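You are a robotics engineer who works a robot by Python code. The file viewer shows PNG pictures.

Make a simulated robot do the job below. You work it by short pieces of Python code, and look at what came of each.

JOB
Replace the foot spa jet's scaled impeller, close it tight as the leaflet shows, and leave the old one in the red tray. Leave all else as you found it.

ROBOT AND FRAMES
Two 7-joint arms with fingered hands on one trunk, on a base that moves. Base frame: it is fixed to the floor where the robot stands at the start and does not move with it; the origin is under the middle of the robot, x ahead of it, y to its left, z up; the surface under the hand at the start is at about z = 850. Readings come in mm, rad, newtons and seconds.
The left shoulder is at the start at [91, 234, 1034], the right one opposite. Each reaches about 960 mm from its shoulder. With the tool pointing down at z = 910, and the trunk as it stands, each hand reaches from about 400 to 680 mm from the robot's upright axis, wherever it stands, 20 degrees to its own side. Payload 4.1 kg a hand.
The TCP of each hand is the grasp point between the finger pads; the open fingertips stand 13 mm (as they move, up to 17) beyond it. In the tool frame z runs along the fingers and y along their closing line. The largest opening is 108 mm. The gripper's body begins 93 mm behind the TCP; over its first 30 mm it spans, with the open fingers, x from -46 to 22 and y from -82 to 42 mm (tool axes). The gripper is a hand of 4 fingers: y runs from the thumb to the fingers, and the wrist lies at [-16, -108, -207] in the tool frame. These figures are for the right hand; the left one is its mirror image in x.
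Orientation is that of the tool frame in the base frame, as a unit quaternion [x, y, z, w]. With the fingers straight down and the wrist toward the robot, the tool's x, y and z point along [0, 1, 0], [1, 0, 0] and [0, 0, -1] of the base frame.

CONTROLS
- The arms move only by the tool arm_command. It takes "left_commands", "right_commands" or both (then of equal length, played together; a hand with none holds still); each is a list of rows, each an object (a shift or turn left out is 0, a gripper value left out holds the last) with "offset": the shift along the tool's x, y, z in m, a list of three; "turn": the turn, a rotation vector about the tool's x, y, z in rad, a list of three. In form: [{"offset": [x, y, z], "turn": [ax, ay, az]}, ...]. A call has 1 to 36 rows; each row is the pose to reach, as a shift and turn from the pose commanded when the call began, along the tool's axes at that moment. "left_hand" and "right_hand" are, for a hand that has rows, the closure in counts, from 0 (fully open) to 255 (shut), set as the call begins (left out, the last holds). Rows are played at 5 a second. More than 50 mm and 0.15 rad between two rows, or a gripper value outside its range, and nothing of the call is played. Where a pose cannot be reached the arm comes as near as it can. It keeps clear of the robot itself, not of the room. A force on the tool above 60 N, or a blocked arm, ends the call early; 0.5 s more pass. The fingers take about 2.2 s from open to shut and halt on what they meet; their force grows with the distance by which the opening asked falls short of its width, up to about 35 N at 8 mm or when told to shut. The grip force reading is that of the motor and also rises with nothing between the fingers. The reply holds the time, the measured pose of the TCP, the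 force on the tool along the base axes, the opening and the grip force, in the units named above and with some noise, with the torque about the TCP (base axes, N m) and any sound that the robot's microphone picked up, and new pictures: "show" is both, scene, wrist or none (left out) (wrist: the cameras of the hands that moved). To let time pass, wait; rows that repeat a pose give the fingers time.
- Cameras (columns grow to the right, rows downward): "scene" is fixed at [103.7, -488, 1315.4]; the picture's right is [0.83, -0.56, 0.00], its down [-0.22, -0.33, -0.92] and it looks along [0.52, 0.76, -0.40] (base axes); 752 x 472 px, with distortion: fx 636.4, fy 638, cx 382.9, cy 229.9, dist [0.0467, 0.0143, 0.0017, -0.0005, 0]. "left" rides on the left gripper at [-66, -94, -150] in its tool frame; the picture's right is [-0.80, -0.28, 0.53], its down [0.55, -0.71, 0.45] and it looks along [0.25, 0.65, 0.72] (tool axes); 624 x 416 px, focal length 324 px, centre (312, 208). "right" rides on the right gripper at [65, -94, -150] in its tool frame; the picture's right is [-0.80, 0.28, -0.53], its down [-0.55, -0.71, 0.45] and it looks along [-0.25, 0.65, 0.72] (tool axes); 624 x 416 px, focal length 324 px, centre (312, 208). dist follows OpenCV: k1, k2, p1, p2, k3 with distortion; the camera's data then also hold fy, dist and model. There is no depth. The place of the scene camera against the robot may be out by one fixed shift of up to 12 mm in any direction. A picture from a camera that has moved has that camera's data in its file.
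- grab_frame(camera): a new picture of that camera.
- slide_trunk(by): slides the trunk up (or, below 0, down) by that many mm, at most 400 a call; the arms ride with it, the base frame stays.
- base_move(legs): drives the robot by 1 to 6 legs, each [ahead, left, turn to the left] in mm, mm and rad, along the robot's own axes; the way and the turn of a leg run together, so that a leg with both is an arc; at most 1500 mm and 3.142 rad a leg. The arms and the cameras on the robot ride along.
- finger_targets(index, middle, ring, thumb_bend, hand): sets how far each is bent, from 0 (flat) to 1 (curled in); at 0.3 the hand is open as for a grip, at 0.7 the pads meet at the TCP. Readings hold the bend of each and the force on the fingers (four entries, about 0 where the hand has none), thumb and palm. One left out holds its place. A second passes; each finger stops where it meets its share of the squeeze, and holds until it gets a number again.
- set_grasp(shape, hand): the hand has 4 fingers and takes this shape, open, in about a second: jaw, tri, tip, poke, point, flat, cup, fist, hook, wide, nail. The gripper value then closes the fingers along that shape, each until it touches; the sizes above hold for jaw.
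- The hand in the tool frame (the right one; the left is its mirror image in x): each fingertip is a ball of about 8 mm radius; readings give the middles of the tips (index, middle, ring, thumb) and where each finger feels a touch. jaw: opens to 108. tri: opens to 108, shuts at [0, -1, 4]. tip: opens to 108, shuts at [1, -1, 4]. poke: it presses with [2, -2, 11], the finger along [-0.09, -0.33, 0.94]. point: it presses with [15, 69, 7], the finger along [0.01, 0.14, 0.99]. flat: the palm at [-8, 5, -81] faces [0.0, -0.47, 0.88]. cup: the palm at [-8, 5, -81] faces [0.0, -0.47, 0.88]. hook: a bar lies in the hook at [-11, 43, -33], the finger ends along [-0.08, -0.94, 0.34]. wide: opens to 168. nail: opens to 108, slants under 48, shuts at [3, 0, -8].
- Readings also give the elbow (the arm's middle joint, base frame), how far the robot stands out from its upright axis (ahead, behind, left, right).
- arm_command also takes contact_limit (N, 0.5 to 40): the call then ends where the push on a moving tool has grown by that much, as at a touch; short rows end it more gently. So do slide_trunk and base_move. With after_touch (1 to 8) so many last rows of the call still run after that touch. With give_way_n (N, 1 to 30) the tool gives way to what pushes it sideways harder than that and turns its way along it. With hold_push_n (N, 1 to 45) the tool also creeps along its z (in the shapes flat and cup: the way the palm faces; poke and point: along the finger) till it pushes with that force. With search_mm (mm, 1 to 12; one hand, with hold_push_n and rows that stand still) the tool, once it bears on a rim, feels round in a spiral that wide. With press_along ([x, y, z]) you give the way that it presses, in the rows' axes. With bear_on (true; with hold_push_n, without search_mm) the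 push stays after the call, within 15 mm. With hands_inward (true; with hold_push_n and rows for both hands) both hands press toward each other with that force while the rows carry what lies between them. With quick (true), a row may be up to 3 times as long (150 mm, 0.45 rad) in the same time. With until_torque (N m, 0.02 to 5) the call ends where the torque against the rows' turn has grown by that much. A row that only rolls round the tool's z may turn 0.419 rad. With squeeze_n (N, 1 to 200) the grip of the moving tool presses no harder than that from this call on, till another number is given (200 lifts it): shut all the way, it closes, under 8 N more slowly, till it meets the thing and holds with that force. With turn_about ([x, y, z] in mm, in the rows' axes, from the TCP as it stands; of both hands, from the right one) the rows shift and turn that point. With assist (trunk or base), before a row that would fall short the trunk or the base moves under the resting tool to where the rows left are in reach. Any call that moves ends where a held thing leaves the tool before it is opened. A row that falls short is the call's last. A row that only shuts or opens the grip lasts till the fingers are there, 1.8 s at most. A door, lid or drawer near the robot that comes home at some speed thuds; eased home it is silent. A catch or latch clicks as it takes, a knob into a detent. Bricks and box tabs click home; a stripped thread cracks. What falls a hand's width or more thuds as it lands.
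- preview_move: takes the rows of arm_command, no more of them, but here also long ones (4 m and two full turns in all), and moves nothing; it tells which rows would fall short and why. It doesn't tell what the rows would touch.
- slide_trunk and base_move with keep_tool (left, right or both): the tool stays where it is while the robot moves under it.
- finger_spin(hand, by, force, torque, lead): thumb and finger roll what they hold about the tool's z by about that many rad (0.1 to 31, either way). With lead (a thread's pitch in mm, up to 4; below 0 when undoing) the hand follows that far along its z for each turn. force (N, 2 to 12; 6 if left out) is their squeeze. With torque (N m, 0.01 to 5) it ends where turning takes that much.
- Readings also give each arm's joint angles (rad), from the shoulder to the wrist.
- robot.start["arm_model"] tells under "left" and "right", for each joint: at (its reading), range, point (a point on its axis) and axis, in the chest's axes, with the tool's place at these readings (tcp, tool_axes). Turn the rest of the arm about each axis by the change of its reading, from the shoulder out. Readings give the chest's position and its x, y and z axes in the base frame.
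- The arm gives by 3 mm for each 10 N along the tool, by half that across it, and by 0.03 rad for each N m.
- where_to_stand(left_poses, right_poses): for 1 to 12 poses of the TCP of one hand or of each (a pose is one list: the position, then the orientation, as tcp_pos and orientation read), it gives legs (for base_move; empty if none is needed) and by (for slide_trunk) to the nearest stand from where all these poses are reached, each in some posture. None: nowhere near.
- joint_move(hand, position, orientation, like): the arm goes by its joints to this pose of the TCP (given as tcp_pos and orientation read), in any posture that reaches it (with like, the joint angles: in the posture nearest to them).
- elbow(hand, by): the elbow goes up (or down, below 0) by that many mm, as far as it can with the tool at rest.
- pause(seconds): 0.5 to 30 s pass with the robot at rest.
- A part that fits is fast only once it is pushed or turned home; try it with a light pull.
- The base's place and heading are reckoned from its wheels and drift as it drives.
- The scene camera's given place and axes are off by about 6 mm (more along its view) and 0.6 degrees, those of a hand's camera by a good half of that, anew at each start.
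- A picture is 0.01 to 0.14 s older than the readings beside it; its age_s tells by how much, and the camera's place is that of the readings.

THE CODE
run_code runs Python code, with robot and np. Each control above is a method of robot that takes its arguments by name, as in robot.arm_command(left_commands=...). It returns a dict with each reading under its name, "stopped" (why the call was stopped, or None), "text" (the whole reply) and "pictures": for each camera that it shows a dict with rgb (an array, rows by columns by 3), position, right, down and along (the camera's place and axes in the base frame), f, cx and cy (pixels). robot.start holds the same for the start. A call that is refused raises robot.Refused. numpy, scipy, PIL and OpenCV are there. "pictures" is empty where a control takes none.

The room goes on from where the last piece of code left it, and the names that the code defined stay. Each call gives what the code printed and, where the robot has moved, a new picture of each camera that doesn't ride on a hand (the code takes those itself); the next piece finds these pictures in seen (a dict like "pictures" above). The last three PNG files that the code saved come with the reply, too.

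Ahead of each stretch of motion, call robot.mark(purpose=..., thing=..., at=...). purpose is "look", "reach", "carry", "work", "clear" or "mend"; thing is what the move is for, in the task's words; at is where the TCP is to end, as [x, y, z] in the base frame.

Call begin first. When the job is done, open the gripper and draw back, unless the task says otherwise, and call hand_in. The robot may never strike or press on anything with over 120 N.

Request:
begin()

```text
The code runs in /workdir/runs/start0.
time: 0.0
left_tcp_pos: [627.3, 247.4, 1095.1]
left_orientation: [0.707, 0.708, -0.001, -0.002]
left_wrist_force: [0.4, -0.2, -0.2]
left_ft_torque: [-0.03, 0.0, 0.01]
left_opening: 107.7
left_grip_force: 0.1
left_shape: jaw
left_bend: [0.3, 0.3, 0.3, 0.3]
left_finger forces: [0.0, 0.0, 0.1, 0.0, 0.0, 0.1]
left_fingertips: [[-8.5, 60.9, 3.6], [9.9, 61.6, 5.2], [28.2, 62.4, -0.3], [7.3, -60.9, 2.1]]
left_joint angles: [1.318, 0.969, -0.421, 1.972, 1.206, -2.009, 0.993]
left_elbow: [397.8, 468.5, 1054.5]
right_tcp_pos: [502.4, -120.6, 1116.5]
right_orientation: [0.707, 0.707, -0.001, 0.001]
right_wrist_force: [-0.3, 0.6, -0.4]
right_ft_torque: [0.01, -0.01, -0.01]
right_opening: 107.8
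right_grip_force: 0.1
right_shape: jaw
right_bend: [0.3, 0.3, 0.3, 0.3]
right_finger forces: [0.0, 0.0, 0.0, 0.0, 0.1, 0.0]
right_fingertips: [[8.9, 61.1, 4.2], [-9.7, 62.6, 3.5], [-27.4, 62.3, -0.4], [-7.1, -61.4, 1.6]]
right_joint angles: [1.759, 1.038, -0.773, 1.869, -1.66, 1.897, -1.972]
right_elbow: [378.0, -439.1, 1190.6]
trunk travel left (down, up): [-525.0, 415.0]
robot x, y, heading: [-1.2, -1.4, -0.0]
stands out: [709.0, 289.0, 549.0, 517.0]
chest position: [3.5, 0.3, 1018.8]
chest axes: [[1.0, 0.0, -0.0042], [0.0, 1.0, -0.0003], [0.0042, 0.0003, 1.0]]
at 0 s; pictures: scene
```

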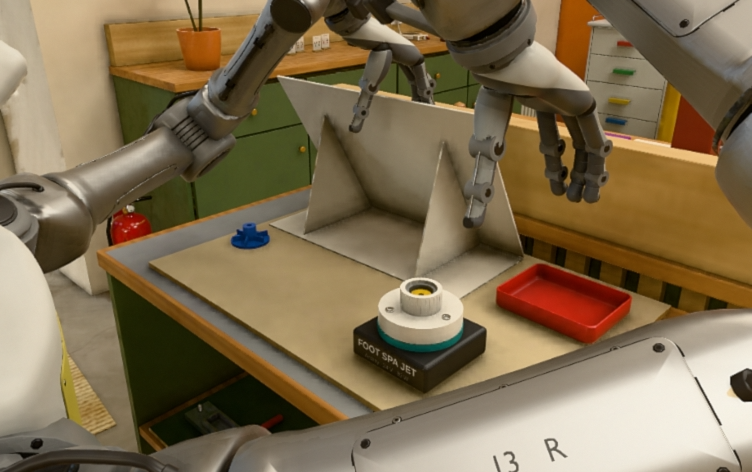

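```python
from PIL import Image
import cv2, json
def sv(p,name,scale=1):
    im=Image.fromarray(np.asarray(p['rgb']).astype(np.uint8))
    if scale!=1: im=im.resize((int(im.width*scale),int(im.height*scale)),Image.LANCZOS)
    im.save(name)
print(robot.start.keys())
P0={}
for c in ['scene','left','right']:
    r=robot.grab_frame(camera=c)
    print(r.keys())
    p=r['pictures'][c]; P0[c]=p
    print({k:v for k,v in p.items() if k!='rgb'})
    sv(p,c+'0.png',2)
print(robot.start['arm_model'])
```

```text
dict_keys(['stopped', 'text', 'time', 'left_tcp_pos', 'left_orientation', 'left_wrist_force', 'left_ft_torque', 'left_opening', 'left_grip_force', 'left_shape', 'left_bend', 'left_finger forces', 'left_fingertips', 'left_joint angles', 'left_elbow', 'right_tcp_pos', 'right_orientation', 'right_wrist_force', 'right_ft_torque', 'right_opening', 'right_grip_force', 'right_shape', 'right_bend', 'right_finger forces', 'right_fingertips', 'right_joint angles', 'right_elbow', 'trunk travel left (down, up)', 'robot x, y, heading', 'stands out', 'chest position', 'chest axes', 'pictures', 'arm_model'])
dict_keys(['stopped', 'text', 'taken', 'pictures'])
{'position': array([ 103.7, -488. , 1315.4]), 'right': array([ 0.8281, -0.5606,  0.    ]), 'down': array([-0.2214, -0.3271, -0.9187]), 'along': array([ 0.515 ,  0.7608, -0.395 ]), 'f': 636.4, 'cx': 382.9, 'cy': 229.9, 'fy': 638.0, 'dist': array([ 0.0467,  0.0143,  0.0017, -0.0005,  0.    ]), 'model': 'radial', 'age_s': 0.072}
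dict_keys(['stopped', 'text', 'taken', 'pictures'])
{'position': array([ 534. ,  181.9, 1246. ]), 'right': array([-0.2824, -0.798 , -0.5324]), 'down': array([-0.7066,  0.5484, -0.4472]), 'along': array([ 0.6488,  0.25  , -0.7187]), 'f': 323.8, 'cx': 312.0, 'cy': 208.0, 'age_s': 0.054}
dict_keys(['stopped', 'text', 'taken', 'pictures'])
{'position': array([ 410.8,  -54.4, 1267.7]), 'right': array([ 0.2827, -0.7971,  0.5336]), 'down': array([-0.7059, -0.5495, -0.4469]), 'along': array([ 0.6494, -0.2503, -0.7181]), 'f': 323.8, 'cx': 312.0, 'cy': 208.0, 'age_s': 0.056}
{'left': {'at': [1.31842, 0.96813, -0.42045, 1.97187, 1.20655, -2.0087, 0.99362], 'range': [[-1.15192, 2.96706], [-0.40143, 2.56563], [-2.56563, 2.56563], [0.03491, 2.51327], [-2.86234, 2.86234], [-2.00713, 2.00713], [-3.00197, 3.00197]], 'point': [[65.7, 165.4, 0.6], [86.7, 234.1, 16.3], [174.0, 308.7, 16.2], [392.6, 465.6, 37.9], [434.8, 397.5, 113.6], [508.6, 262.7, 289.8], [542.0, 262.8, 246.1]], 'axis': [[0.0012, -0.9553, -0.2958], [0.2457, -0.2864, 0.9261], [-0.7602, -0.6497, 0.0007], [0.4488, -0.5259, -0.7225], [-0.1357, 0.759, -0.6368], [-0.6654, -0.5461, -0.509], [-0.6072, -0.0007, 0.7945]], 'slides': [False, False, False, False, False, False, False], 'tcp': [618.3, 246.7, 83.5], 'tool_axes': [[-0.0008, 1.0, 0.0002], [1.0, 0.0008, 0.0068], [0.0068, 0.0002, -1.0]]}, 'right': {'at': [1.75877, 1.03882, -0.77405, 1.87012, -1.66068, 1.89735, -1.97152], 'range': [[-1.15192, 2.96706], [-0.40143, 2.56563], [-2.56563, 2.56563], [0.03491, 2.51327], [-2.86234, 2.86234], [-2.00713, 2.00713], [-3.00197, 3.00197]], 'point': [[65.7, -166.0, 0.5], [87.0, -231.9, 25.3], [170.2, -301.2, 63.6], [374.8, -439.7, 172.1], [410.0, -359.0, 238.4], [384.4, -137.7, 309.4], [417.8, -137.7, 265.7]], 'axis': [[-0.0012, -0.9554, 0.2952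], [0.1908, -0.29, -0.9378], [0.7249, -0.6026, 0.3338], [-0.6067, -0.3289, 0.7237], [0.098, 0.8725, 0.4788], [-0.7312, 0.3895, -0.56], [0.608, -0.0002, -0.794]], 'slides': [False, False, False, False, False, False, False], 'tcp': [494.2, -121.6, 103.2], 'tool_axes': [[-0.0003, 1.0, -0.0005], [1.0, 0.0003, 0.0077], [0.0077, -0.0005, -1.0]]}}
at 0 s; pictures: scene0.png, left0.png, right0.png
```

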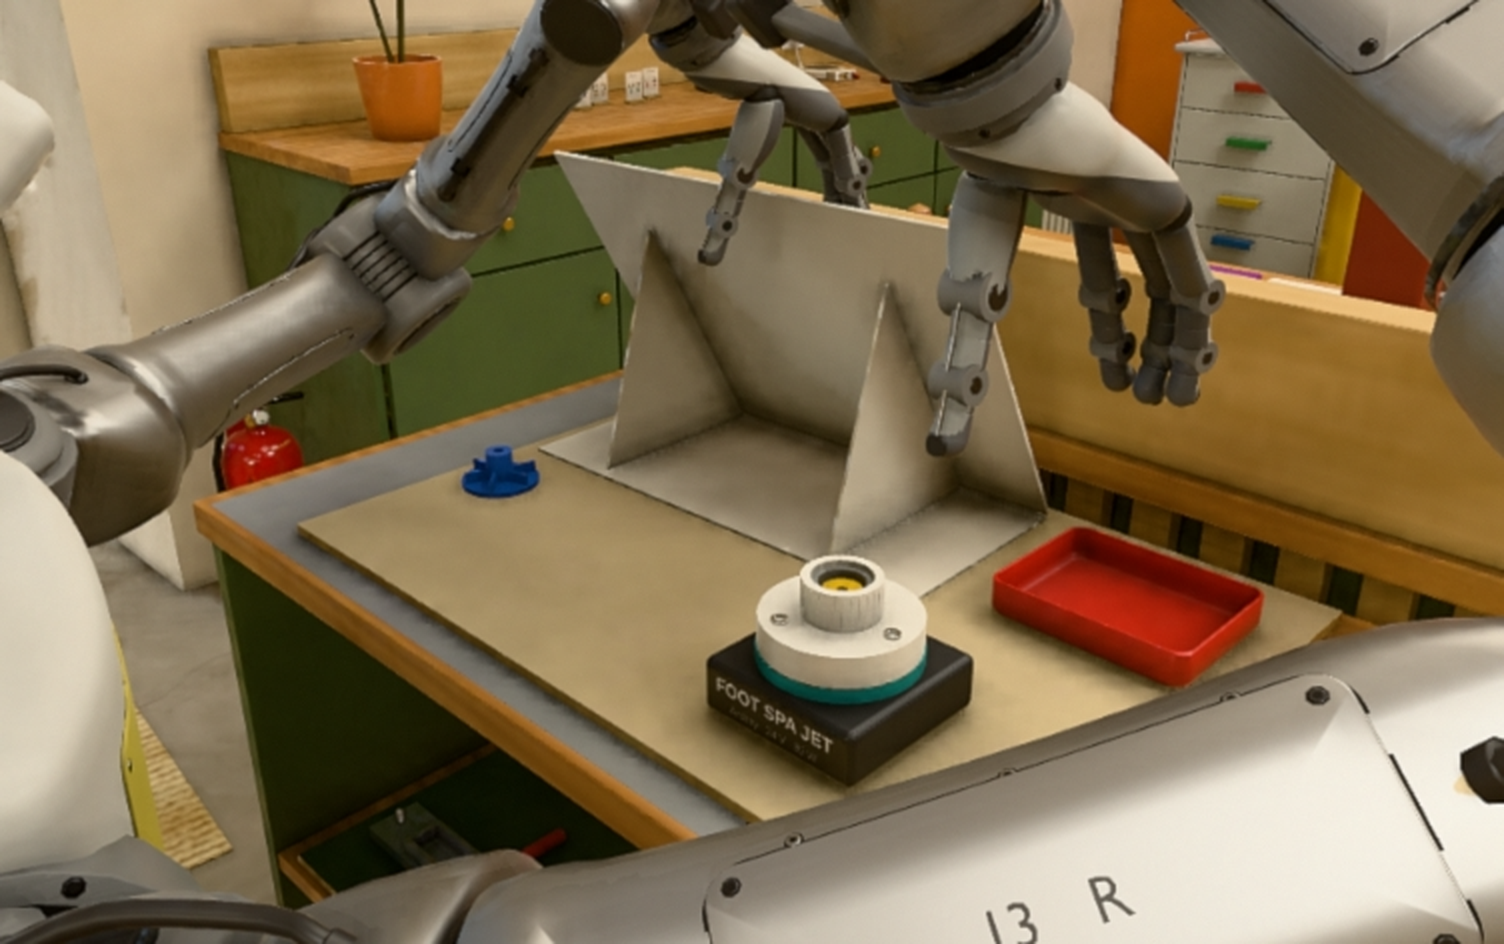

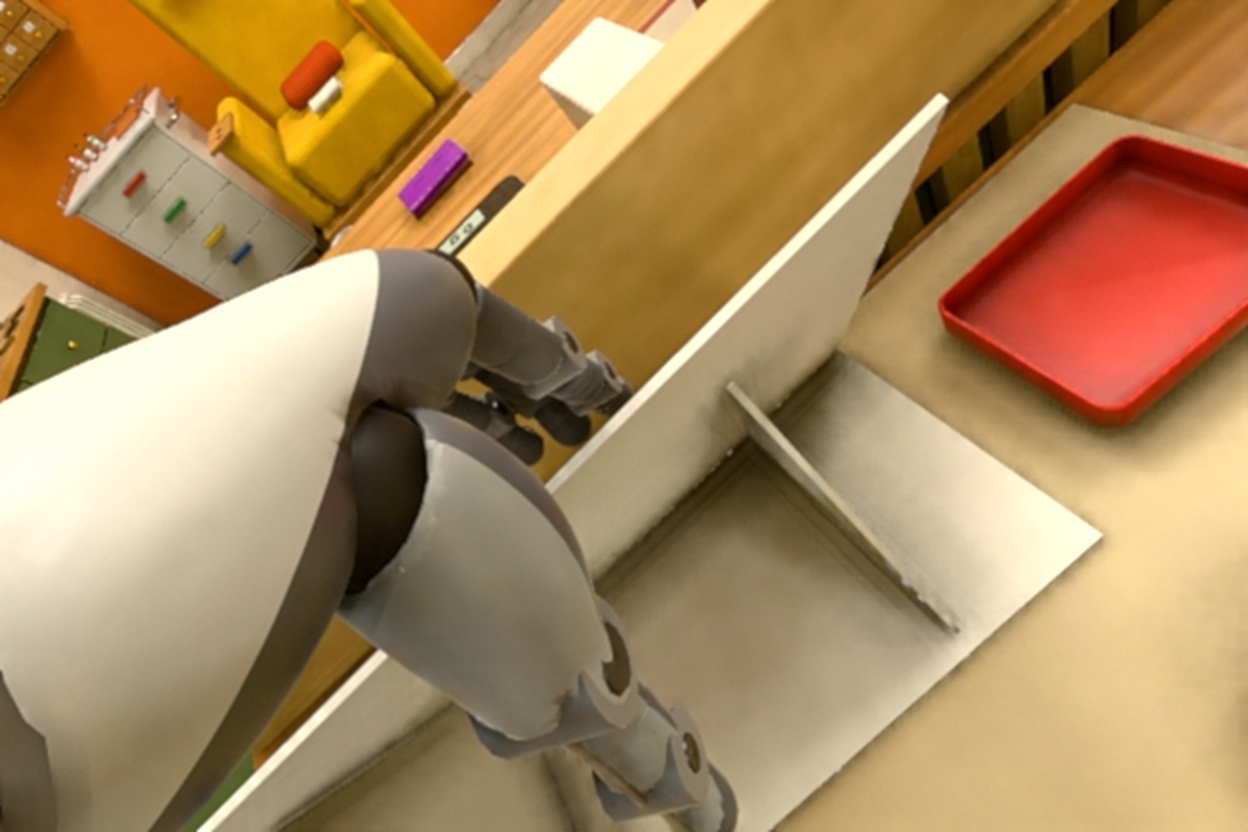

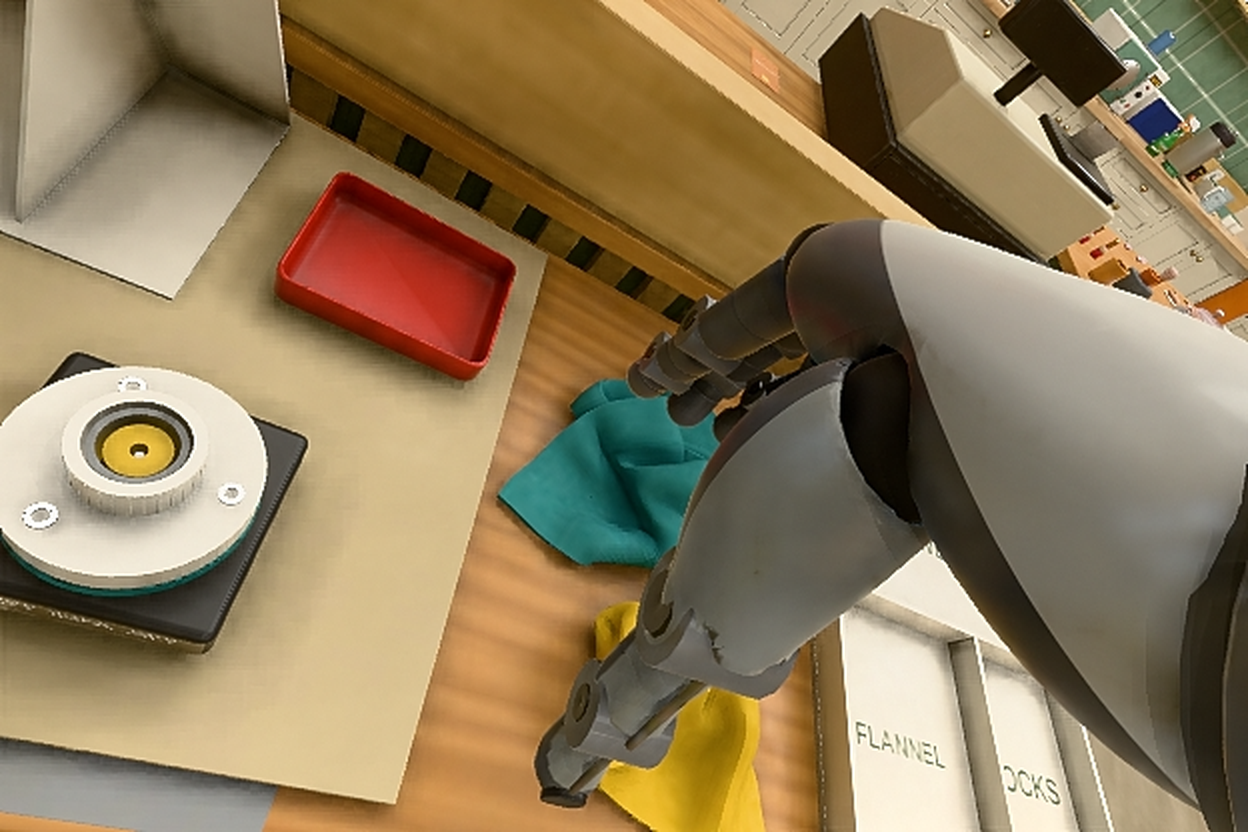

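```python
from scipy.spatial.transform import Rotation as R
np.set_printoptions(precision=1,suppress=True)
def ray(p,u,v):
    if 'dist' in p and p['dist'] is not None:
        K=np.array([[p['f'],0,p['cx']],[0,p.get('fy',p['f']),p['cy']],[0,0,1]])
        x,y=cv2.undistortPoints(np.array([[[u,v]]],float),K,np.array(p['dist']))[0,0]
    else:
        x,y=(u-p['cx'])/p['f'],(v-p['cy'])/p['f']
    d=np.array(p['along'])+x*np.array(p['right'])+y*np.array(p['down'])
    return np.array(p['position'],float),d/np.linalg.norm(d)
def onz(p,u,v,z):
    o,d=ray(p,u,v); return o+d*(z-o[2])/d[2]
def tri(*obs):
    A=np.zeros((3,3));b=np.zeros(3);rs=[]
    for p,u,v in obs:
        o,d=ray(p,u,v);M=np.eye(3)-np.outer(d,d);A+=M;b+=M@o;rs.append((o,M))
    X=np.linalg.solve(A,b)
    return X,[round(float(np.linalg.norm(M@(X-o))),1) for o,M in rs]
def proj(p,X):
    X=np.atleast_2d(X).astype(float)-np.array(p['position'])
    c=np.stack([X@np.array(p['right']),X@np.array(p['down']),X@np.array(p['along'])],1)
    if 'dist' in p and p['dist'] is not None:
        K=np.array([[p['f'],0,p['cx']],[0,p.get('fy',p['f']),p['cy']],[0,0,1]])
        return cv2.projectPoints(c,np.zeros(3),np.zeros(3),K,np.array(p['dist']))[0][:,0]
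    return np.stack([p['cx']+p['f']*c[:,0]/c[:,2],p['cy']+p['f']*c[:,1]/c[:,2]],1)
def crop(p,box,name,s=6):
    im=Image.fromarray(np.asarray(p['rgb']).astype(np.uint8)).crop(box)
    im.resize((im.width*s,im.height*s),Image.BICUBIC).save(name)
S,L,Rr=P0['scene'],P0['left'],P0['right']
h=lambda p,u,v:(p,u/2-.25,v/2-.25)
print('stand base near right corner',tri(h(L,1102,538),h(Rr,172,298)))
print('stand base far right',tri(h(L,838,350),h(Rr,289,125),h(S,1046,513)))
print('gusset foot',tri(h(L,957,630),h(Rr,20,220),h(S,832,553)))
print('gusset top',tri(h(L,730,385),h(S,886,284)))
print('tray corner',tri(h(L,943,305),h(Rr,340,174),h(S,1078,528)))
print('tray corner nearleft',tri(h(L,1110,415),h(Rr,277,270),h(S,994,575)))
print('mat corner',tri(h(L,1075,104),h(Rr,547,253),h(S,1341,610)))
print('jet centre',tri(h(Rr,139,450),h(S,842,588)))
print('screw1',tri(h(Rr,41,515),h(S,779,619)))
print('screw2',tri(h(Rr,231,493),h(S,893,633)))
print('box corner',tri(h(Rr,208,642),h(S,851,735)))
for n,(u,v) in dict(imp=(500,482),baseNL=(539,448),matNL=(299,524)).items(): print(n,onz(*h(S,u,v),850))
crop(S,(340,260,500,400),'a.png',7);crop(Rr,(0,160,170,340),'b.png',6);crop(S,(220,210,280,260),'c.png',14)
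```

```text
stand base near right corner (array([634. , 106.3, 872.8]), [4.1, 4.1])
stand base far right (array([811.7, 150.6, 873.4]), [1.6, 5.6, 3.9])
gusset foot (array([624.3, 187.9, 874.2]), [2.1, 5.0, 2.9])
gusset top (array([ 676.5,  203.2, 1069.7]), [0.7, 0.7])
tray corner (array([780.2,  90.3, 894.5]), [0.7, 4.2, 3.9])
tray corner nearleft (array([675.5,  70.7, 894.2]), [3.2, 5.9, 2.8])
mat corner (array([878.1, -64.1, 868.1]), [0.9, 4.3, 3.9])
jet centre (array([519.9,  37.9, 945.7]), [4.6, 4.6])
screw1 (array([483.4,  50.9, 929.6]), [4.8, 4.8])
screw2 (array([528. ,  -0.3, 931.4]), [4.3, 4.3])
box corner (array([474.5, -30.7, 899.5]), [4.1, 4.1])
imp [487.4 500.9 850. ]
baseNL [549.1 553.3 850. ]
matNL [317.5 515.  850. ]
at 0 s; pictures: a.png, b.png, c.png
```

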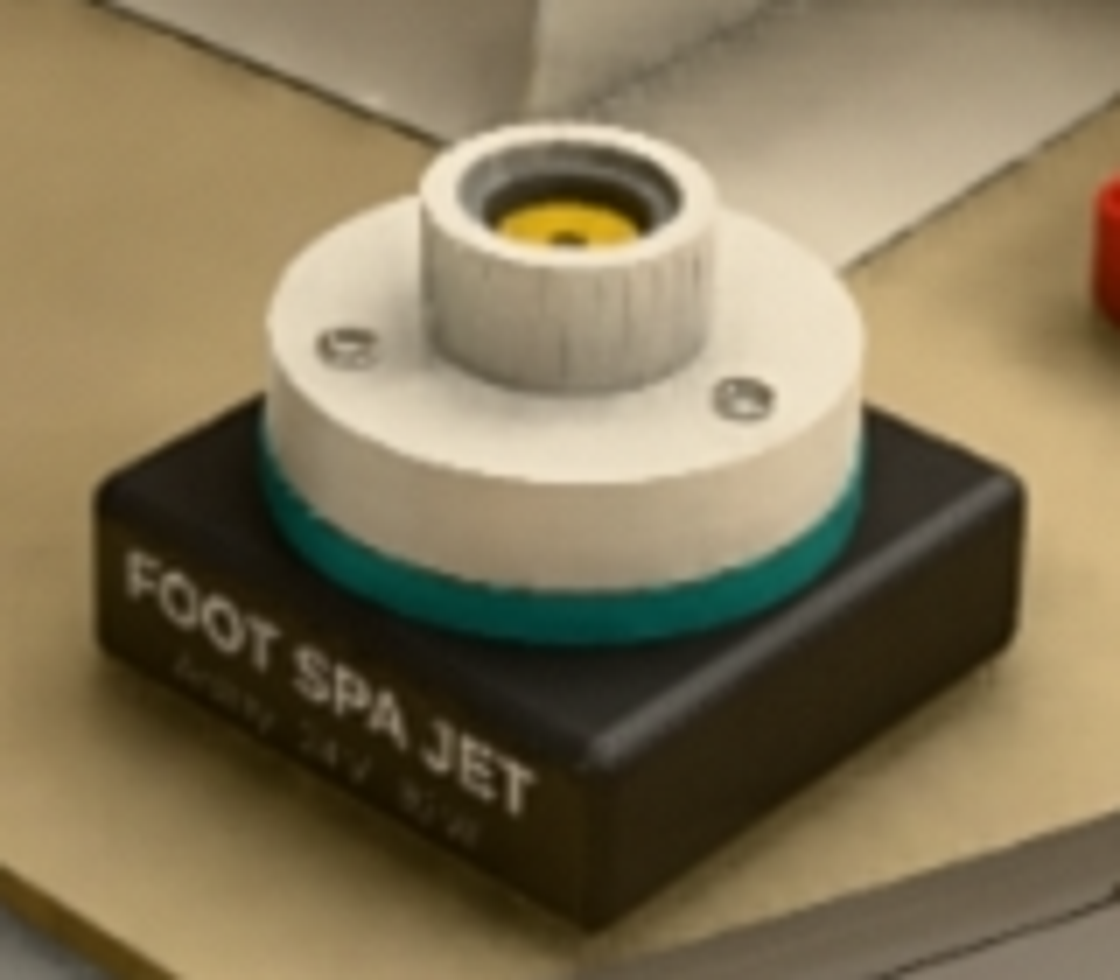

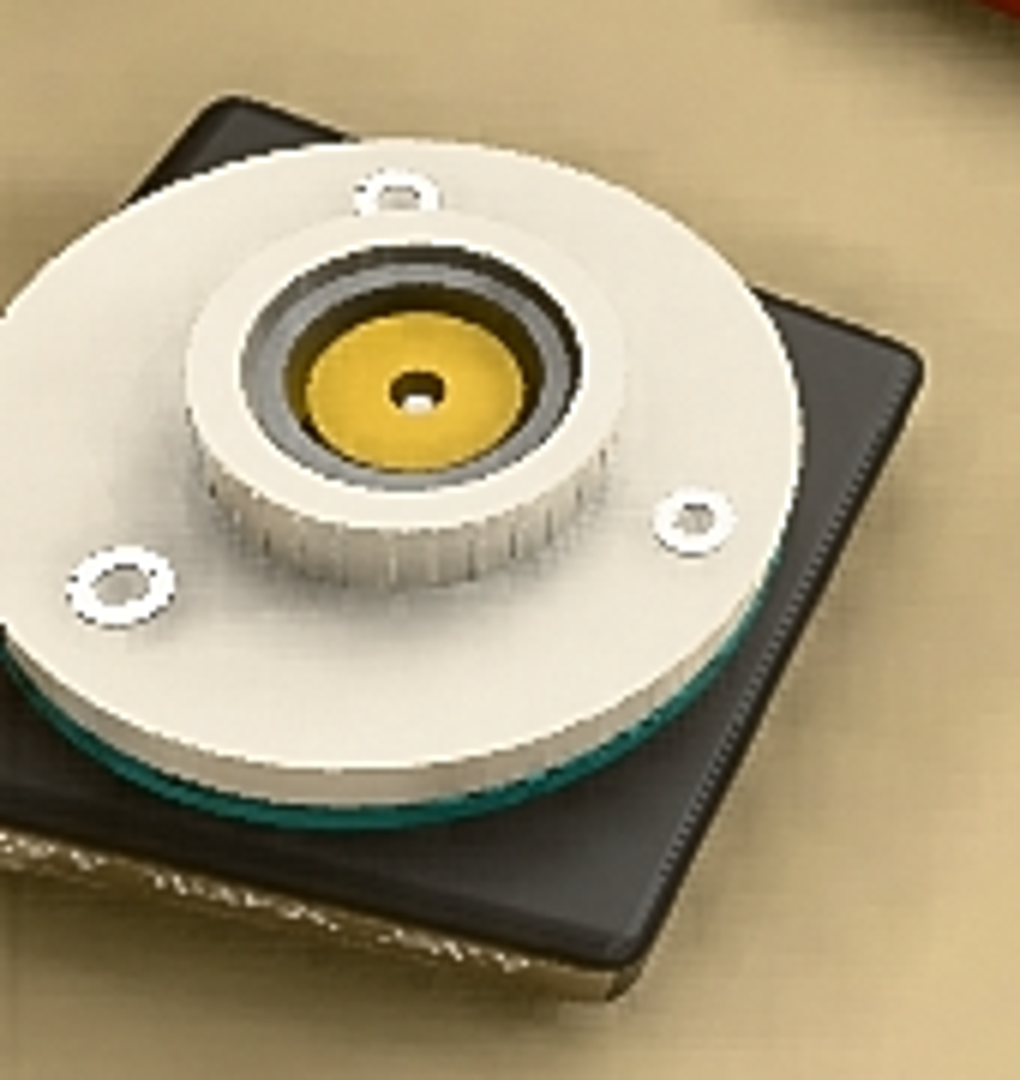

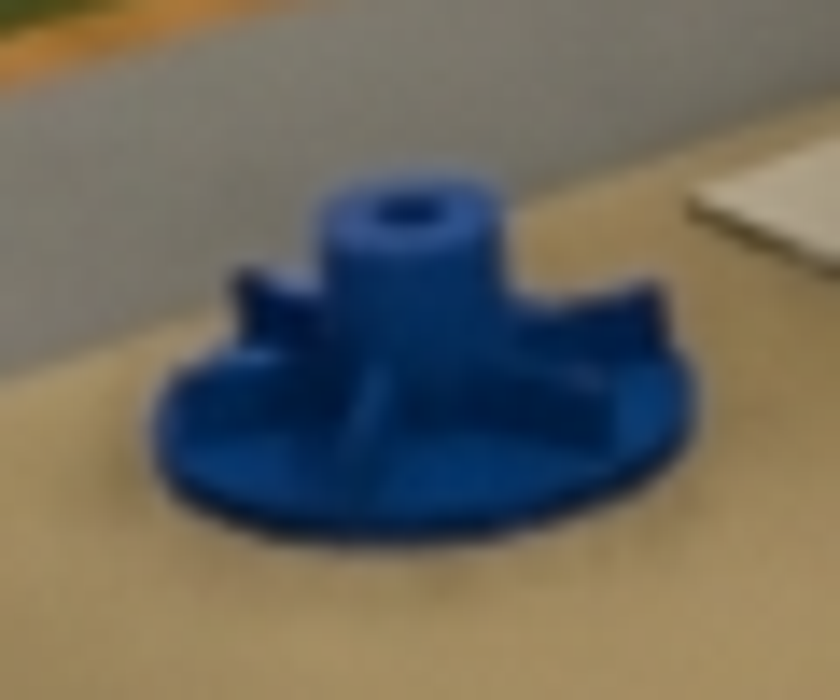

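```python
def plane_of(p,a,b):
    o,d1=ray(p,*a);_,d2=ray(p,*b);n=np.cross(d1,d2);n/=np.linalg.norm(n);return o,n
def ray_plane(p,uv,pl):
    o,d=ray(p,*uv);o2,n=pl;return o+d*((o2-o)@n)/(d@n)
hh=lambda u,v:(u/2-.25,v/2-.25)
plS=plane_of(S,hh(556,153),hh(945,222))
plL=plane_of(L,hh(942,97),hh(200,830))
for uv in [hh(942,97),hh(550,485),hh(200,830)]: print('edge from L',ray_plane(L,uv,plS))
for uv in [hh(556,153),hh(945,222)]: print('edge from S',ray_plane(S,uv,plL))
for z in (850,860,870):
  print(z,[onz(*h(S,*uv),z) for uv in [(539,448),(1046,513),(832,553),(609,467),(740,413),(500,482),(851,787)]])
  print(z,[onz(*h(Rr,*uv),z) for uv in [(172,298),(289,125),(20,220),(168,67),(208,653),(547,253),(397,803)]])
  print(z,[onz(*h(L,*uv),z) for uv in [(1102,538),(838,350),(957,630),(750,440),(1075,104)]])
crop(S,(260,20,480,160),'a.png',6);crop(L,(200,110,400,280),'b.png',6)
```

```text
edge from L [ 666.   118.6 1129.4]
edge from L [ 635.1  248.5 1128.6]
edge from L [ 603.2  384.9 1127.6]
edge from S [ 571.2  520.6 1126.6]
edge from S [ 663.2  130.4 1129.3]
850 [array([549.1, 553.3, 850. ]), array([843. , 183.5, 850. ]), array([649.7, 225.8, 850. ]), array([582.8, 476.2, 850. ]), array([756.3, 523.6, 850. ]), array([487.4, 500.9, 850. ]), array([483.5, -14.4, 850. ])]
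850 [array([651.3, 114.1, 850. ]), array([842.9, 161.5, 850. ]), array([642.6, 200.9, 850. ]), array([817.7, 243.4, 850. ]), array([482.4, -33.4, 850. ]), array([906.3, -64.5, 850. ]), array([ 456.7, -160.7,  850. ])]
850 [array([636.1, 103.9, 850. ]), array([827.3, 149.5, 850. ]), array([628.1, 189.2, 850. ]), array([802.6, 236.4, 850. ]), array([893.7, -76.5, 850. ])]
860 [array([539.5, 530.9, 860. ]), array([827.1, 169.1, 860. ]), array([638. , 210.5, 860. ]), array([572.5, 455.5, 860. ]), array([742.2, 501.8, 860. ]), array([479.1, 479.6, 860. ]), array([475.4, -24.6, 860. ])]
860 [array([645.5, 110.1, 860. ]), array([832.5, 156.3, 860. ]), array([637.1, 194.8, 860. ]), array([808. , 236.2, 860. ]), array([480.7, -33.9, 860. ]), array([894.5, -64.3, 860. ]), array([ 455.6, -158.1,  860. ])]
860 [array([633.5, 105.8, 860. ]), array([819.9, 150.3, 860. ]), array([625.8, 189. , 860. ]), array([795.8, 235. , 860. ]), array([884.7, -69.9, 860. ])]
870 [array([530. , 508.6, 870. ]), array([811.2, 154.6, 870. ]), array([626.2, 195.1, 870. ]), array([562.2, 434.8, 870. ]), array([728.2, 480.1, 870. ]), array([470.9, 458.4, 870. ]), array([467.2, -34.7, 870. ])]
870 [array([639.8, 106.1, 870. ]), array([822.2, 151.1, 870. ]), array([631.5, 188.7, 870. ]), array([798.3, 229.1, 870. ]), array([478.9, -34.4, 870. ]), array([882.6, -64. , 870. ]), array([ 454.5, -155.6,  870. ])]
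870 [array([630.9, 107.8, 870. ]), array([812.5, 151.1, 870. ]), array([623.4, 188.9, 870. ]), array([789. , 233.6, 870. ]), array([875.6, -63.4, 870. ])]
at 0 s; pictures: a.png, b.png
```

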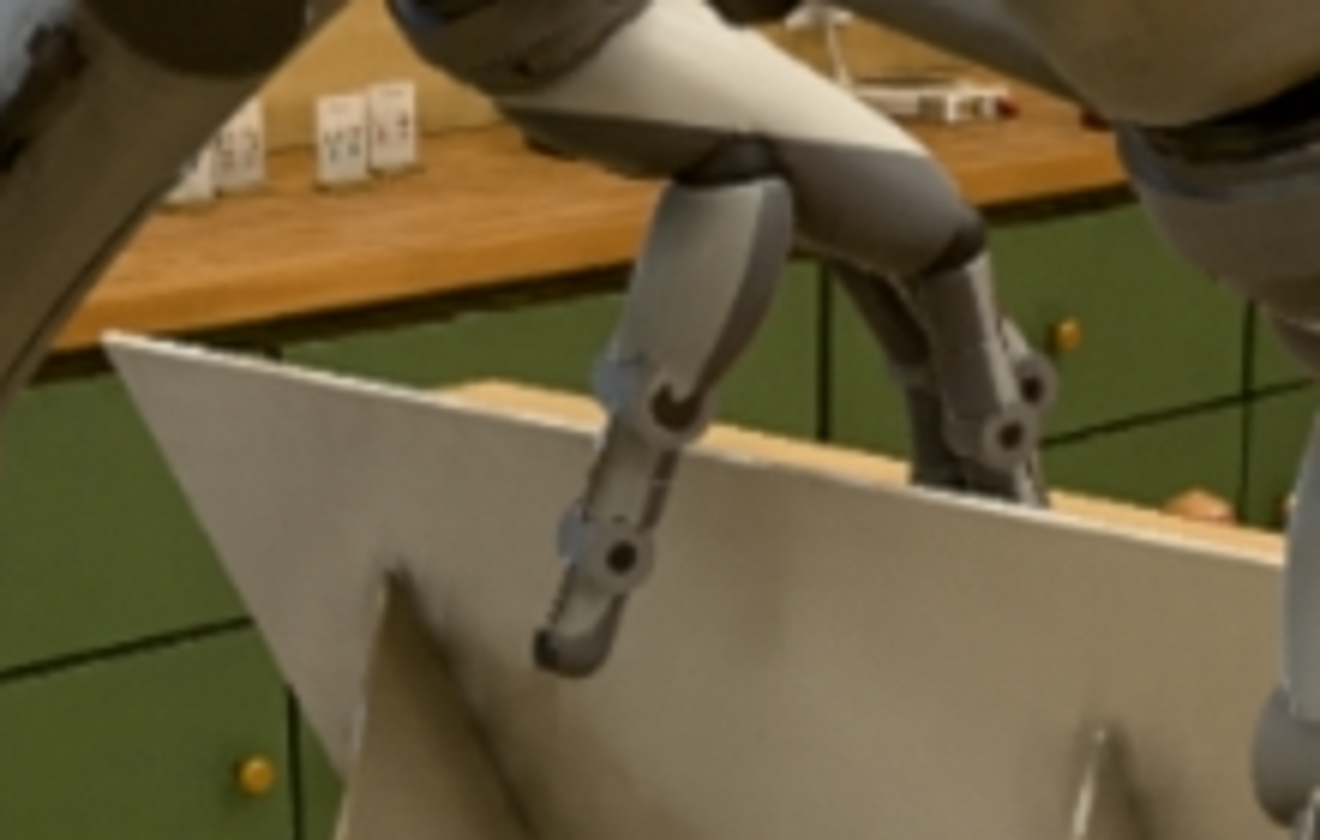

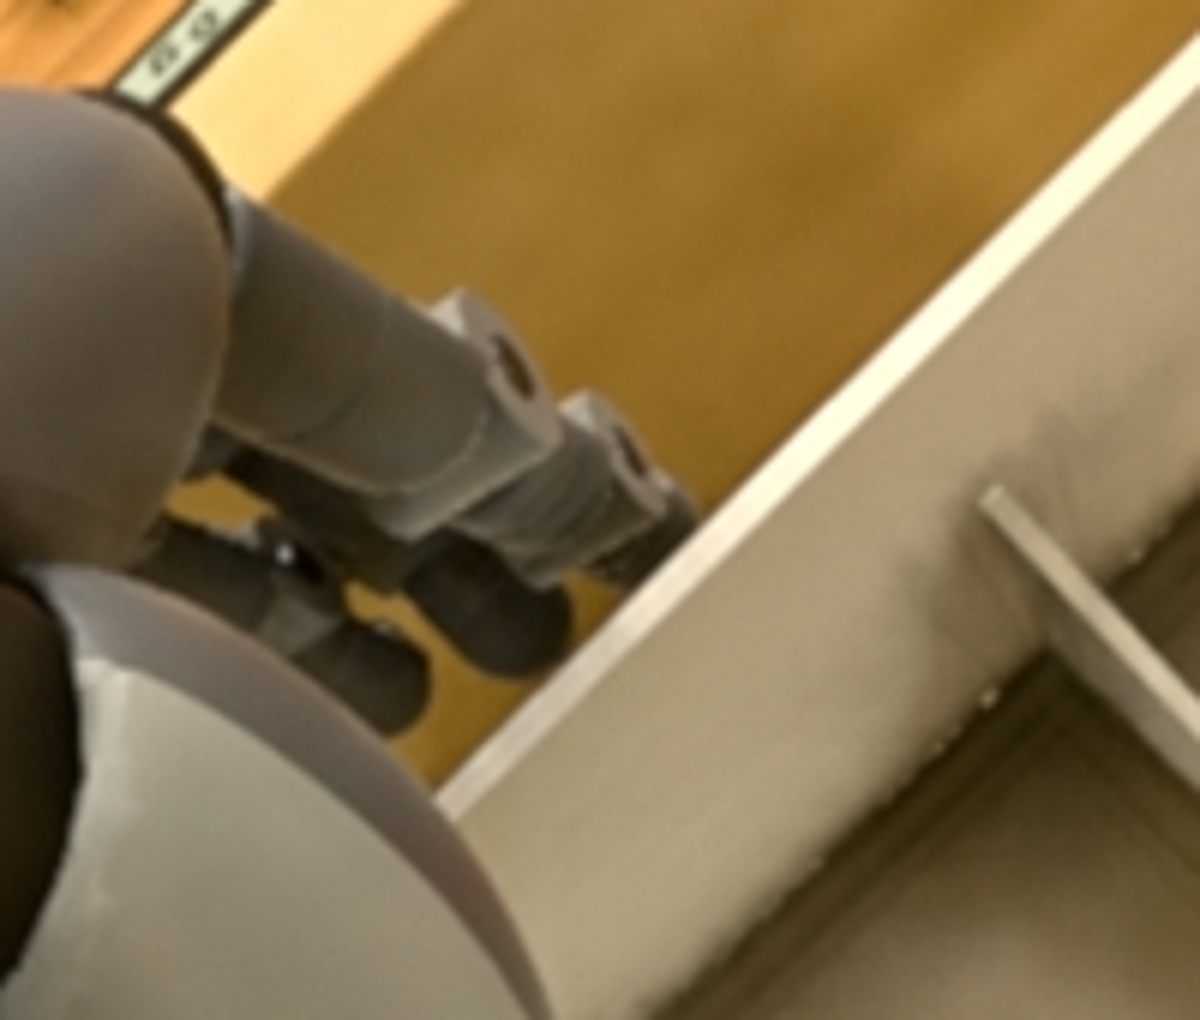

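```python
plS2=plane_of(S,hh(1025,245),hh(1430,335))
plL2=plane_of(L,hh(497,308),hh(765,0))
plR2=plane_of(Rr,hh(605,0),hh(860,218))
for uv in [hh(497,308),hh(765,0)]: print('backboard L/S',ray_plane(L,uv,plS2))
for uv in [hh(605,0),hh(860,218)]: print('backboard R/S',ray_plane(Rr,uv,plS2))
print(ray_plane(S,hh(665,172),plL2))
AM=robot.start['arm_model']
def fk(hand,q,full=False):
    m=AM[hand];Rm=np.eye(3);t=np.zeros(3);pts=[]
    for i in range(7):
        a=np.array(m['axis'][i]);a=a/np.linalg.norm(a);p=np.array(m['point'][i])
        pts.append(Rm@p+t)
        Ri=R.from_rotvec(a*(q[i]-m['at'][i])).as_matrix()
        t=Rm@(p-Ri@p)+t;Rm=Rm@Ri
    T=np.array(m['tool_axes']).T
    pos=Rm@np.array(m['tcp'])+t
    return (pos,Rm@T,np.array(pts)) if full else (pos,Rm@T)
st=robot.start
CH=np.array(st['chest position']);CA=np.array(st['chest axes']).T
for hnd in ('left','right'):
    p,Rm=fk(hnd,st[hnd+'_joint angles']);print(CH+CA@p,st[hnd+'_tcp_pos'],CH+CA.T@p);print(np.round(CA@Rm,3).tolist())
print(st['text'])
```

```text
backboard L/S [ 776.7  274.9 1087. ]
backboard L/S [ 886.9   88.5 1060.9]
backboard R/S [ 975.9   11.2 1037.1]
backboard R/S [ 928.5 -253.1 1060.8]
[ 668.3  506.4 1103. ]
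[ 622.2  247.6 1099.4] [627.3, 247.4, 1095.1] [ 621.5  247.6 1104.7]
[[-0.002, 1.0, 0.002], [1.0, 0.002, 0.001], [0.001, 0.002, -1.0]]
[ 498.  -120.8 1120.4] [502.4, -120.6, 1116.5] [ 497.2 -120.9 1124.5]
[[-0.002, 1.0, 0.003], [1.0, 0.002, 0.001], [0.001, 0.003, -1.0]]
time: 0.0
left_tcp_pos: [627.3, 247.4, 1095.1]
left_orientation: [0.707, 0.708, -0.001, -0.002]
left_wrist_force: [0.4, -0.2, -0.2]
left_ft_torque: [-0.03, 0.0, 0.01]
left_opening: 107.7
left_grip_force: 0.1
left_shape: jaw
left_bend: [0.3, 0.3, 0.3, 0.3]
left_finger forces: [0.0, 0.0, 0.1, 0.0, 0.0, 0.1]
left_fingertips: [[-8.5, 60.9, 3.6], [9.9, 61.6, 5.2], [28.2, 62.4, -0.3], [7.3, -60.9, 2.1]]
left_joint angles: [1.318, 0.969, -0.421, 1.972, 1.206, -2.009, 0.993]
left_elbow: [397.8, 468.5, 1054.5]
right_tcp_pos: [502.4, -120.6, 1116.5]
right_orientation: [0.707, 0.707, -0.001, 0.001]
right_wrist_force: [-0.3, 0.6, -0.4]
right_ft_torque: [0.01, -0.01, -0.01]
right_opening: 107.8
right_grip_force: 0.1
right_shape: jaw
right_bend: [0.3, 0.3, 0.3, 0.3]
right_finger forces: [0.0, 0.0, 0.0, 0.0, 0.1, 0.0]
right_fingertips: [[8.9, 61.1, 4.2], [-9.7, 62.6, 3.5], [-27.4, 62.3, -0.4], [-7.1, -61.4, 1.6]]
right_joint angles: [1.759, 1.038, -0.773, 1.869, -1.66, 1.897, -1.972]
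right_elbow: [378.0, -439.1, 1190.6]
trunk travel left (down, up): [-525.0, 415.0]
robot x, y, heading: [-1.2, -1.4, -0.0]
stands out: [709.0, 289.0, 549.0, 517.0]
chest position: [3.5, 0.3, 1018.8]
chest axes: [[1.0, 0.0, -0.0042], [0.0, 1.0, -0.0003], [0.0042, 0.0003, 1.0]]
at 0 s; pictures: none, as the robot has not moved
```

```python
from scipy.optimize import minimize, least_squares
from scipy.ndimage import distance_transform_edt, map_coordinates
def toolR(q): return R.from_quat(q).as_matrix()
CAM={}
for hnd,p in (('left',L),('right',Rr)):
    Rt=toolR(st[hnd+'_orientation']);tp=np.array(st[hnd+'_tcp_pos'])
    CAM[hnd]=dict(pos=Rt.T@(p['position']-tp),right=Rt.T@p['right'],down=Rt.T@p['down'],along=Rt.T@p['along'])
def camat(hnd,pos,Rm):
    c=CAM[hnd];return dict(position=pos+Rm@c['pos'],right=Rm@c['right'],down=Rm@c['down'],along=Rm@c['along'],f=323.8,cx=312,cy=208)
maskL=np.ones((416,624),np.uint8)
cv2.fillPoly(maskL,[(np.array([(0,400),(370,248),(450,255),(560,318),(635,390),(590,445),(548,480),(600,600),(700,710),(738,800),(738,832),(150,832),(0,832)])/2).astype(np.int32)],0)
pad=600
big=np.zeros((416+2*pad,624+2*pad),np.uint8);big[pad:-pad,pad:-pad]=maskL
SD=distance_transform_edt(big)-distance_transform_edt(1-big)
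def free(uv,hnd='left'):
    uv=np.array(uv,float).copy()
    if hnd=='right': uv[:,0]=624-uv[:,0]
    return map_coordinates(SD,[np.clip(uv[:,1]+pad,0,big.shape[0]-1),np.clip(uv[:,0]+pad,0,big.shape[1]-1)],order=1)
TR,TL,BR,BL=map(np.array,[(666,118,1129.),(571,521,1127.),(815,152,872.),(720,555,872.)])
grid=np.array([(TR*(1-a)+TL*a)*(1-b)+(BR*(1-a)+BL*a)*b for a in np.linspace(0,1,5) for b in np.linspace(0,1,4)])
HP=np.array([[-9,70,10],[35,70,10],[7,-68,10],[0,0,-93],[46,42,-93],[-22,-82,-93],[-66,-94,-150],[16,-108,-207]],float)
q0=np.array(st['left_joint angles']);rng=np.array(AM['left']['range'])
def fkb(hnd,q,dz=0):
    p,Rm,pts=fk(hnd,q,True);o=CH+np.array([0,0,dz]);return o+CA@p,CA@Rm,o+pts@CA.T
def cost(x,show=False):
    q=x[:7];dz=x[7]*300
    p,Rm,pts=fkb('left',q,dz);c=camat('left',p,Rm)
    d=(grid-c['position'])@c['along']
    if d.min()<20: return 1e3+(20-d.min())
    uv=proj(c,grid);fr=free(uv)
    cc=np.sum(np.clip(8-fr,0,None)**2)/3000
    # resolution: worst px/mm over the inner grid
    e1=(TL-TR)/np.linalg.norm(TL-TR);e2=(BR-TR)/np.linalg.norm(BR-TR)
    J=np.stack([proj(c,grid+e1)-uv,proj(c,grid+e2)-uv],2);sv_=np.linalg.svd(J,compute_uv=False)[:,1]
    cc+=np.mean(1/np.maximum(sv_,.05))*2
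    hp=p+HP@Rm.T
    cc+=np.sum(np.clip(1175-hp[:,2],0,None)**2)/300
    fa=np.array([pts[3]*(1-a)+pts[5]*a for a in np.linspace(0,1,8)])
    near=(fa-TR)@np.array([.973,.23,0])
    cc+=np.sum((np.clip(1230-fa[:,2],0,None)*np.clip((near+140)/60,0,1))**2)/600
    cc+=np.clip((c['position']-BR)@np.array([.973,.23,0])-50,0,None)**2/500
    cc+=0.12*np.sum((q-q0)**2)+0.3*x[7]**2
    if show: print('tcp',p,'cam',c['position'],'quat',np.round(R.from_matrix(Rm).as_quat(),3).tolist(),'dz',round(dz),'res',sv_.min().round(2),sv_.mean().round(2),'free',fr.min().round(),(fr>0).sum(),'elbow',pts[3],'q',np.round(q,2).tolist(),'toolz',np.round(Rm[:,2],2).tolist(),'tooly',np.round(Rm[:,1],2).tolist())
    return cc
rs=np.random.RandomState(0);res=[]
bnds=[(a+.08,b-.08) for a,b in rng]+[(0,1.3)];bnds[3]=(0.35,2.4)
for i in range(40):
    x0=np.r_[np.clip(q0+rs.randn(7)*.7,[b[0] for b in bnds[:7]],[b[1] for b in bnds[:7]]),rs.rand()]
    r=minimize(cost,x0,bounds=bnds,method='L-BFGS-B',options=dict(maxiter=120));res.append((r.fun,r.x))
res.sort(key=lambda t:t[0])
last=None
for f,x in res[:20]:
    if last is None or abs(f-last)>.02: print(round(f,2),end=' ');cost(x,True)
    last=f
```

```text
3.95 tcp [ 689.   322.  1247.9] cam [ 808.2  399.5 1372.6] quat [-0.401, 0.863, -0.269, -0.146] dz 376 res 0.61 0.78 free -6.0 19 elbow [ 429.3  396.  1497. ] q [1.66, 0.87, -1.65, 0.91, 2.25, -1.93, 2.66] toolz [-0.04, -0.58, -0.81] tooly [-0.77, 0.53, -0.35]
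4.02 tcp [ 649.7  406.  1249.1] cam [ 770.2  464.7 1382.6] quat [-0.073, 0.886, -0.429, -0.163] dz 325 res 0.46 0.67 free -3.0 19 elbow [ 368.   487.1 1443.8] q [1.55, 1.15, -1.38, 1.05, 2.12, -1.93, 1.92] toolz [-0.23, -0.78, -0.58] tooly [-0.27, 0.62, -0.74]
4.5 tcp [ 534.4  185.8 1203.1] cam [ 366.8  102.9 1174.7] quat [0.67, 0.283, 0.535, -0.431] dz 0 res 0.32 0.53 free 1.0 20 elbow [ 316.9  390.7 1314. ] q [2.29, 1.03, -1.63, 2.4, 1.07, -1.93, 0.33] toolz [0.47, 0.88, -0.06] tooly [0.84, -0.47, -0.27]
4.53 tcp [ 469.1  461.3 1211.3] cam [ 282.9  439.1 1186.9] quat [0.761, 0.399, 0.503, 0.094] dz 0 res 0.31 0.54 free -4.0 19 elbow [303.7 537.5 927.4] q [0.8, 0.98, 0.76, 2.4, 1.2, -1.81, -0.31] toolz [0.84, 0.26, -0.48] tooly [0.51, -0.66, 0.54]
4.93 tcp [ 495.4  225.  1214.8] cam [ 352.   108.7 1174. ] quat [0.623, 0.513, 0.548, -0.218] dz 306 res 0.37 0.6 free -7.0 19 elbow [ 284.2  320.5 1012.5] q [0.51, 0.32, -0.85, 2.4, -0.97, -1.92, -0.31] toolz [0.46, 0.83, -0.3] tooly [0.88, -0.38, 0.29]
5.03 tcp [ 479.2  256.3 1214.1] cam [ 328.3  149.5 1174. ] quat [0.64, 0.5, 0.554, -0.184] dz 7 res 0.41 0.62 free 1.0 20 elbow [411.8  33.3 977.7] q [1.46, -0.3, 0.16, 2.31, -1.04, -1.93, -1.5] toolz [0.52, 0.79, -0.32] tooly [0.84, -0.43, 0.32]
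5.13 tcp [ 521.9  261.9 1199.2] cam [ 346.7  195.2 1174.5] quat [0.698, 0.273, 0.55, -0.368] dz 390 res 0.37 0.57 free -9.0 19 elbow [ 301.1  486.8 1218.6] q [0.68, 0.87, -1.34, 2.4, -0.51, -1.93, -0.02] toolz [0.57, 0.81, -0.12] tooly [0.79, -0.58, -0.21]
5.16 tcp [ 527.8  265.7 1198.1] cam [ 352.3  199.2 1174.5] quat [0.7, 0.273, 0.549, -0.367] dz 390 res 0.37 0.57 free -11.0 18 elbow [ 311.6  493.9 1241.1] q [0.74, 0.91, -1.41, 2.4, -0.46, -1.93, 0.06] toolz [0.57, 0.81, -0.13] tooly [0.79, -0.58, -0.21]
5.2 tcp [   7.3  377.2 1254.5] cam [-144.7  297.  1175.7] quat [0.606, 0.461, 0.644, -0.075] dz 0 res 0.42 0.45 free 2.0 20 elbow [ -95.8  566.8 1063.1] q [2.17, 2.39, 0.39, 2.4, 2.4, -1.93, 0.07] toolz [0.71, 0.69, -0.16] tooly [0.66, -0.56, 0.5]
at 0 s; pictures: none, as the robot has not moved
```

```python
nrm=np.cross(TL-TR,BR-TR);nrm/=np.linalg.norm(nrm);nrm*=np.sign(nrm[2]);print(np.round(nrm,2).tolist())
def cost2(x,w,dz,show=False):
    xx=np.r_[x,dz/300];c=cost(xx,show)
    p,Rm,pts=fkb('left',x,dz);cp=camat('left',p,Rm)['position']
    return c+np.clip(120-(cp-TR)@nrm,0,None)**2/100+w*np.sum((x-q0)**2)
for dz in (150,250,330):
  for w in (0,.4):
    best=None
    for i in range(6):
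        x0=np.array([1.6,1.0,-1.4,1.0,2.1,-1.9,2.2])+rs.randn(7)*.3
        r=minimize(cost2,np.clip(x0,[b[0] for b in bnds[:7]],[b[1] for b in bnds[:7]]),args=(w,dz),bounds=bnds[:7],method='L-BFGS-B',options=dict(maxiter=120))
        if best is None or r.fun<best.fun: best=r
    print(dz,w,round(best.fun,2),end=' ');cost2(best.x,w,dz,True)
def Rdown(yaw): return R.from_euler('z',yaw).as_matrix()@np.array([[0,1,0],[1,0,0],[0,0,-1.]])
def ik(hnd,pos,Rm,dz,qs):
    rg=np.array(AM[hnd]['range'])
    def f(q):
        p,Rq,_=fkb(hnd,q,dz);return np.r_[(p-pos),200*R.from_matrix(Rq@Rm.T).as_rotvec(),.3*(q-qs)]
    r=least_squares(f,np.clip(qs,rg[:,0]+.021,rg[:,1]-.021),bounds=(rg[:,0]+.02,rg[:,1]-.02));return r.x,np.linalg.norm(r.fun[:6])
qr0=np.array(st['right_joint angles'])
for dz in (0,150,250,330):
    ok=[]
    for sg in (1,-1):
        q=qr0
        for a in range(0,200,15):
            q,e=ik('right',np.array([520,38,945.]),Rdown(np.radians(sg*a)),dz,q)
            if e>2: break
            ok.append(sg*a)
    print(dz,sorted(set(ok)))
```

```text
[0.84, 0.2, 0.51]
150 0 4.25 tcp [ 668.4  292.9 1225.6] cam [ 777.6  328.4 1375.8] quat [-0.116, 0.929, -0.333, -0.114] dz 150 res 0.4 0.65 free -4.0 19 elbow [ 375.5  382.2 1404.5] q [2.08, 0.95, -1.88, 1.01, 2.37, -1.93, 2.15] toolz [-0.13, -0.64, -0.75] tooly [-0.29, 0.75, -0.59]
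150 0.4 6.23 tcp [ 607.3  346.2 1230.3] cam [ 708.6  377.1 1387.1] quat [0.023, 0.916, -0.385, -0.112] dz 150 res 0.33 0.57 free 1.0 20 elbow [ 316.2  486.4 1372.7] q [1.95, 1.26, -1.55, 1.34, 2.23, -1.93, 2.01] toolz [-0.22, -0.7, -0.68] tooly [-0.04, 0.7, -0.71]
250 0 4.02 tcp [ 679.4  289.3 1224.6] cam [ 800.1  319.2 1367.1] quat [-0.114, 0.928, -0.32, -0.151] dz 250 res 0.42 0.69 free -7.0 19 elbow [ 405.7  405.7 1428. ] q [1.81, 0.95, -1.59, 1.09, 2.17, -1.93, 2.22] toolz [-0.21, -0.63, -0.75] tooly [-0.31, 0.77, -0.56]
250 0.4 5.36 tcp [ 609.7  383.4 1234.4] cam [ 716.9  424.2 1384.8] quat [0.021, 0.9, -0.415, -0.129] dz 250 res 0.38 0.6 free 1.0 20 elbow [ 321.1  525.6 1384.4] q [1.54, 1.31, -1.18, 1.39, 2.08, -1.93, 1.99] toolz [-0.25, -0.74, -0.62] tooly [-0.07, 0.65, -0.75]
330 0 3.99 tcp [ 697.9  294.5 1232.4] cam [ 824.3  330.3 1368.4] quat [-0.157, 0.922, -0.312, -0.165] dz 330 res 0.47 0.71 free -7.0 19 elbow [ 429.6  393.1 1455.5] q [1.66, 0.87, -1.52, 0.98, 2.08, -1.93, 2.24] toolz [-0.21, -0.63, -0.75] tooly [-0.39, 0.76, -0.52]
330 0.4 5.09 tcp [ 620.9  402.5 1236. ] cam [ 732.1  452.6 1380.5] quat [-0.012, 0.893, -0.429, -0.138] dz 330 res 0.4 0.63 free -5.0 19 elbow [ 330.7  532.  1399.9] q [1.28, 1.24, -0.97, 1.35, 1.95, -1.93, 1.99] toolz [-0.23, -0.77, -0.59] tooly [-0.14, 0.63, -0.76]
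0 [-195, -180, -165, -150, -135, -120, -105, -90, -75, -60, -45, -30, -15, 0, 15, 30, 45, 60]
150 [-195, -180, -165, -150, -135, -120, -105, -90, -75, -60, -45, -30, -15, 0, 15, 30, 45, 60]
250 [-195, -180, -165, -150, -135, -120, -105, -90, -75, -60, -45, -30, -15, 0, 15, 30, 45, 60]
330 [-195, -180, -165, -150, -135, -120, -105, -90, -75, -60, -45, -30, -15, 0, 15, 30, 45, 60]
at 0 s; pictures: none, as the robot has not moved
```

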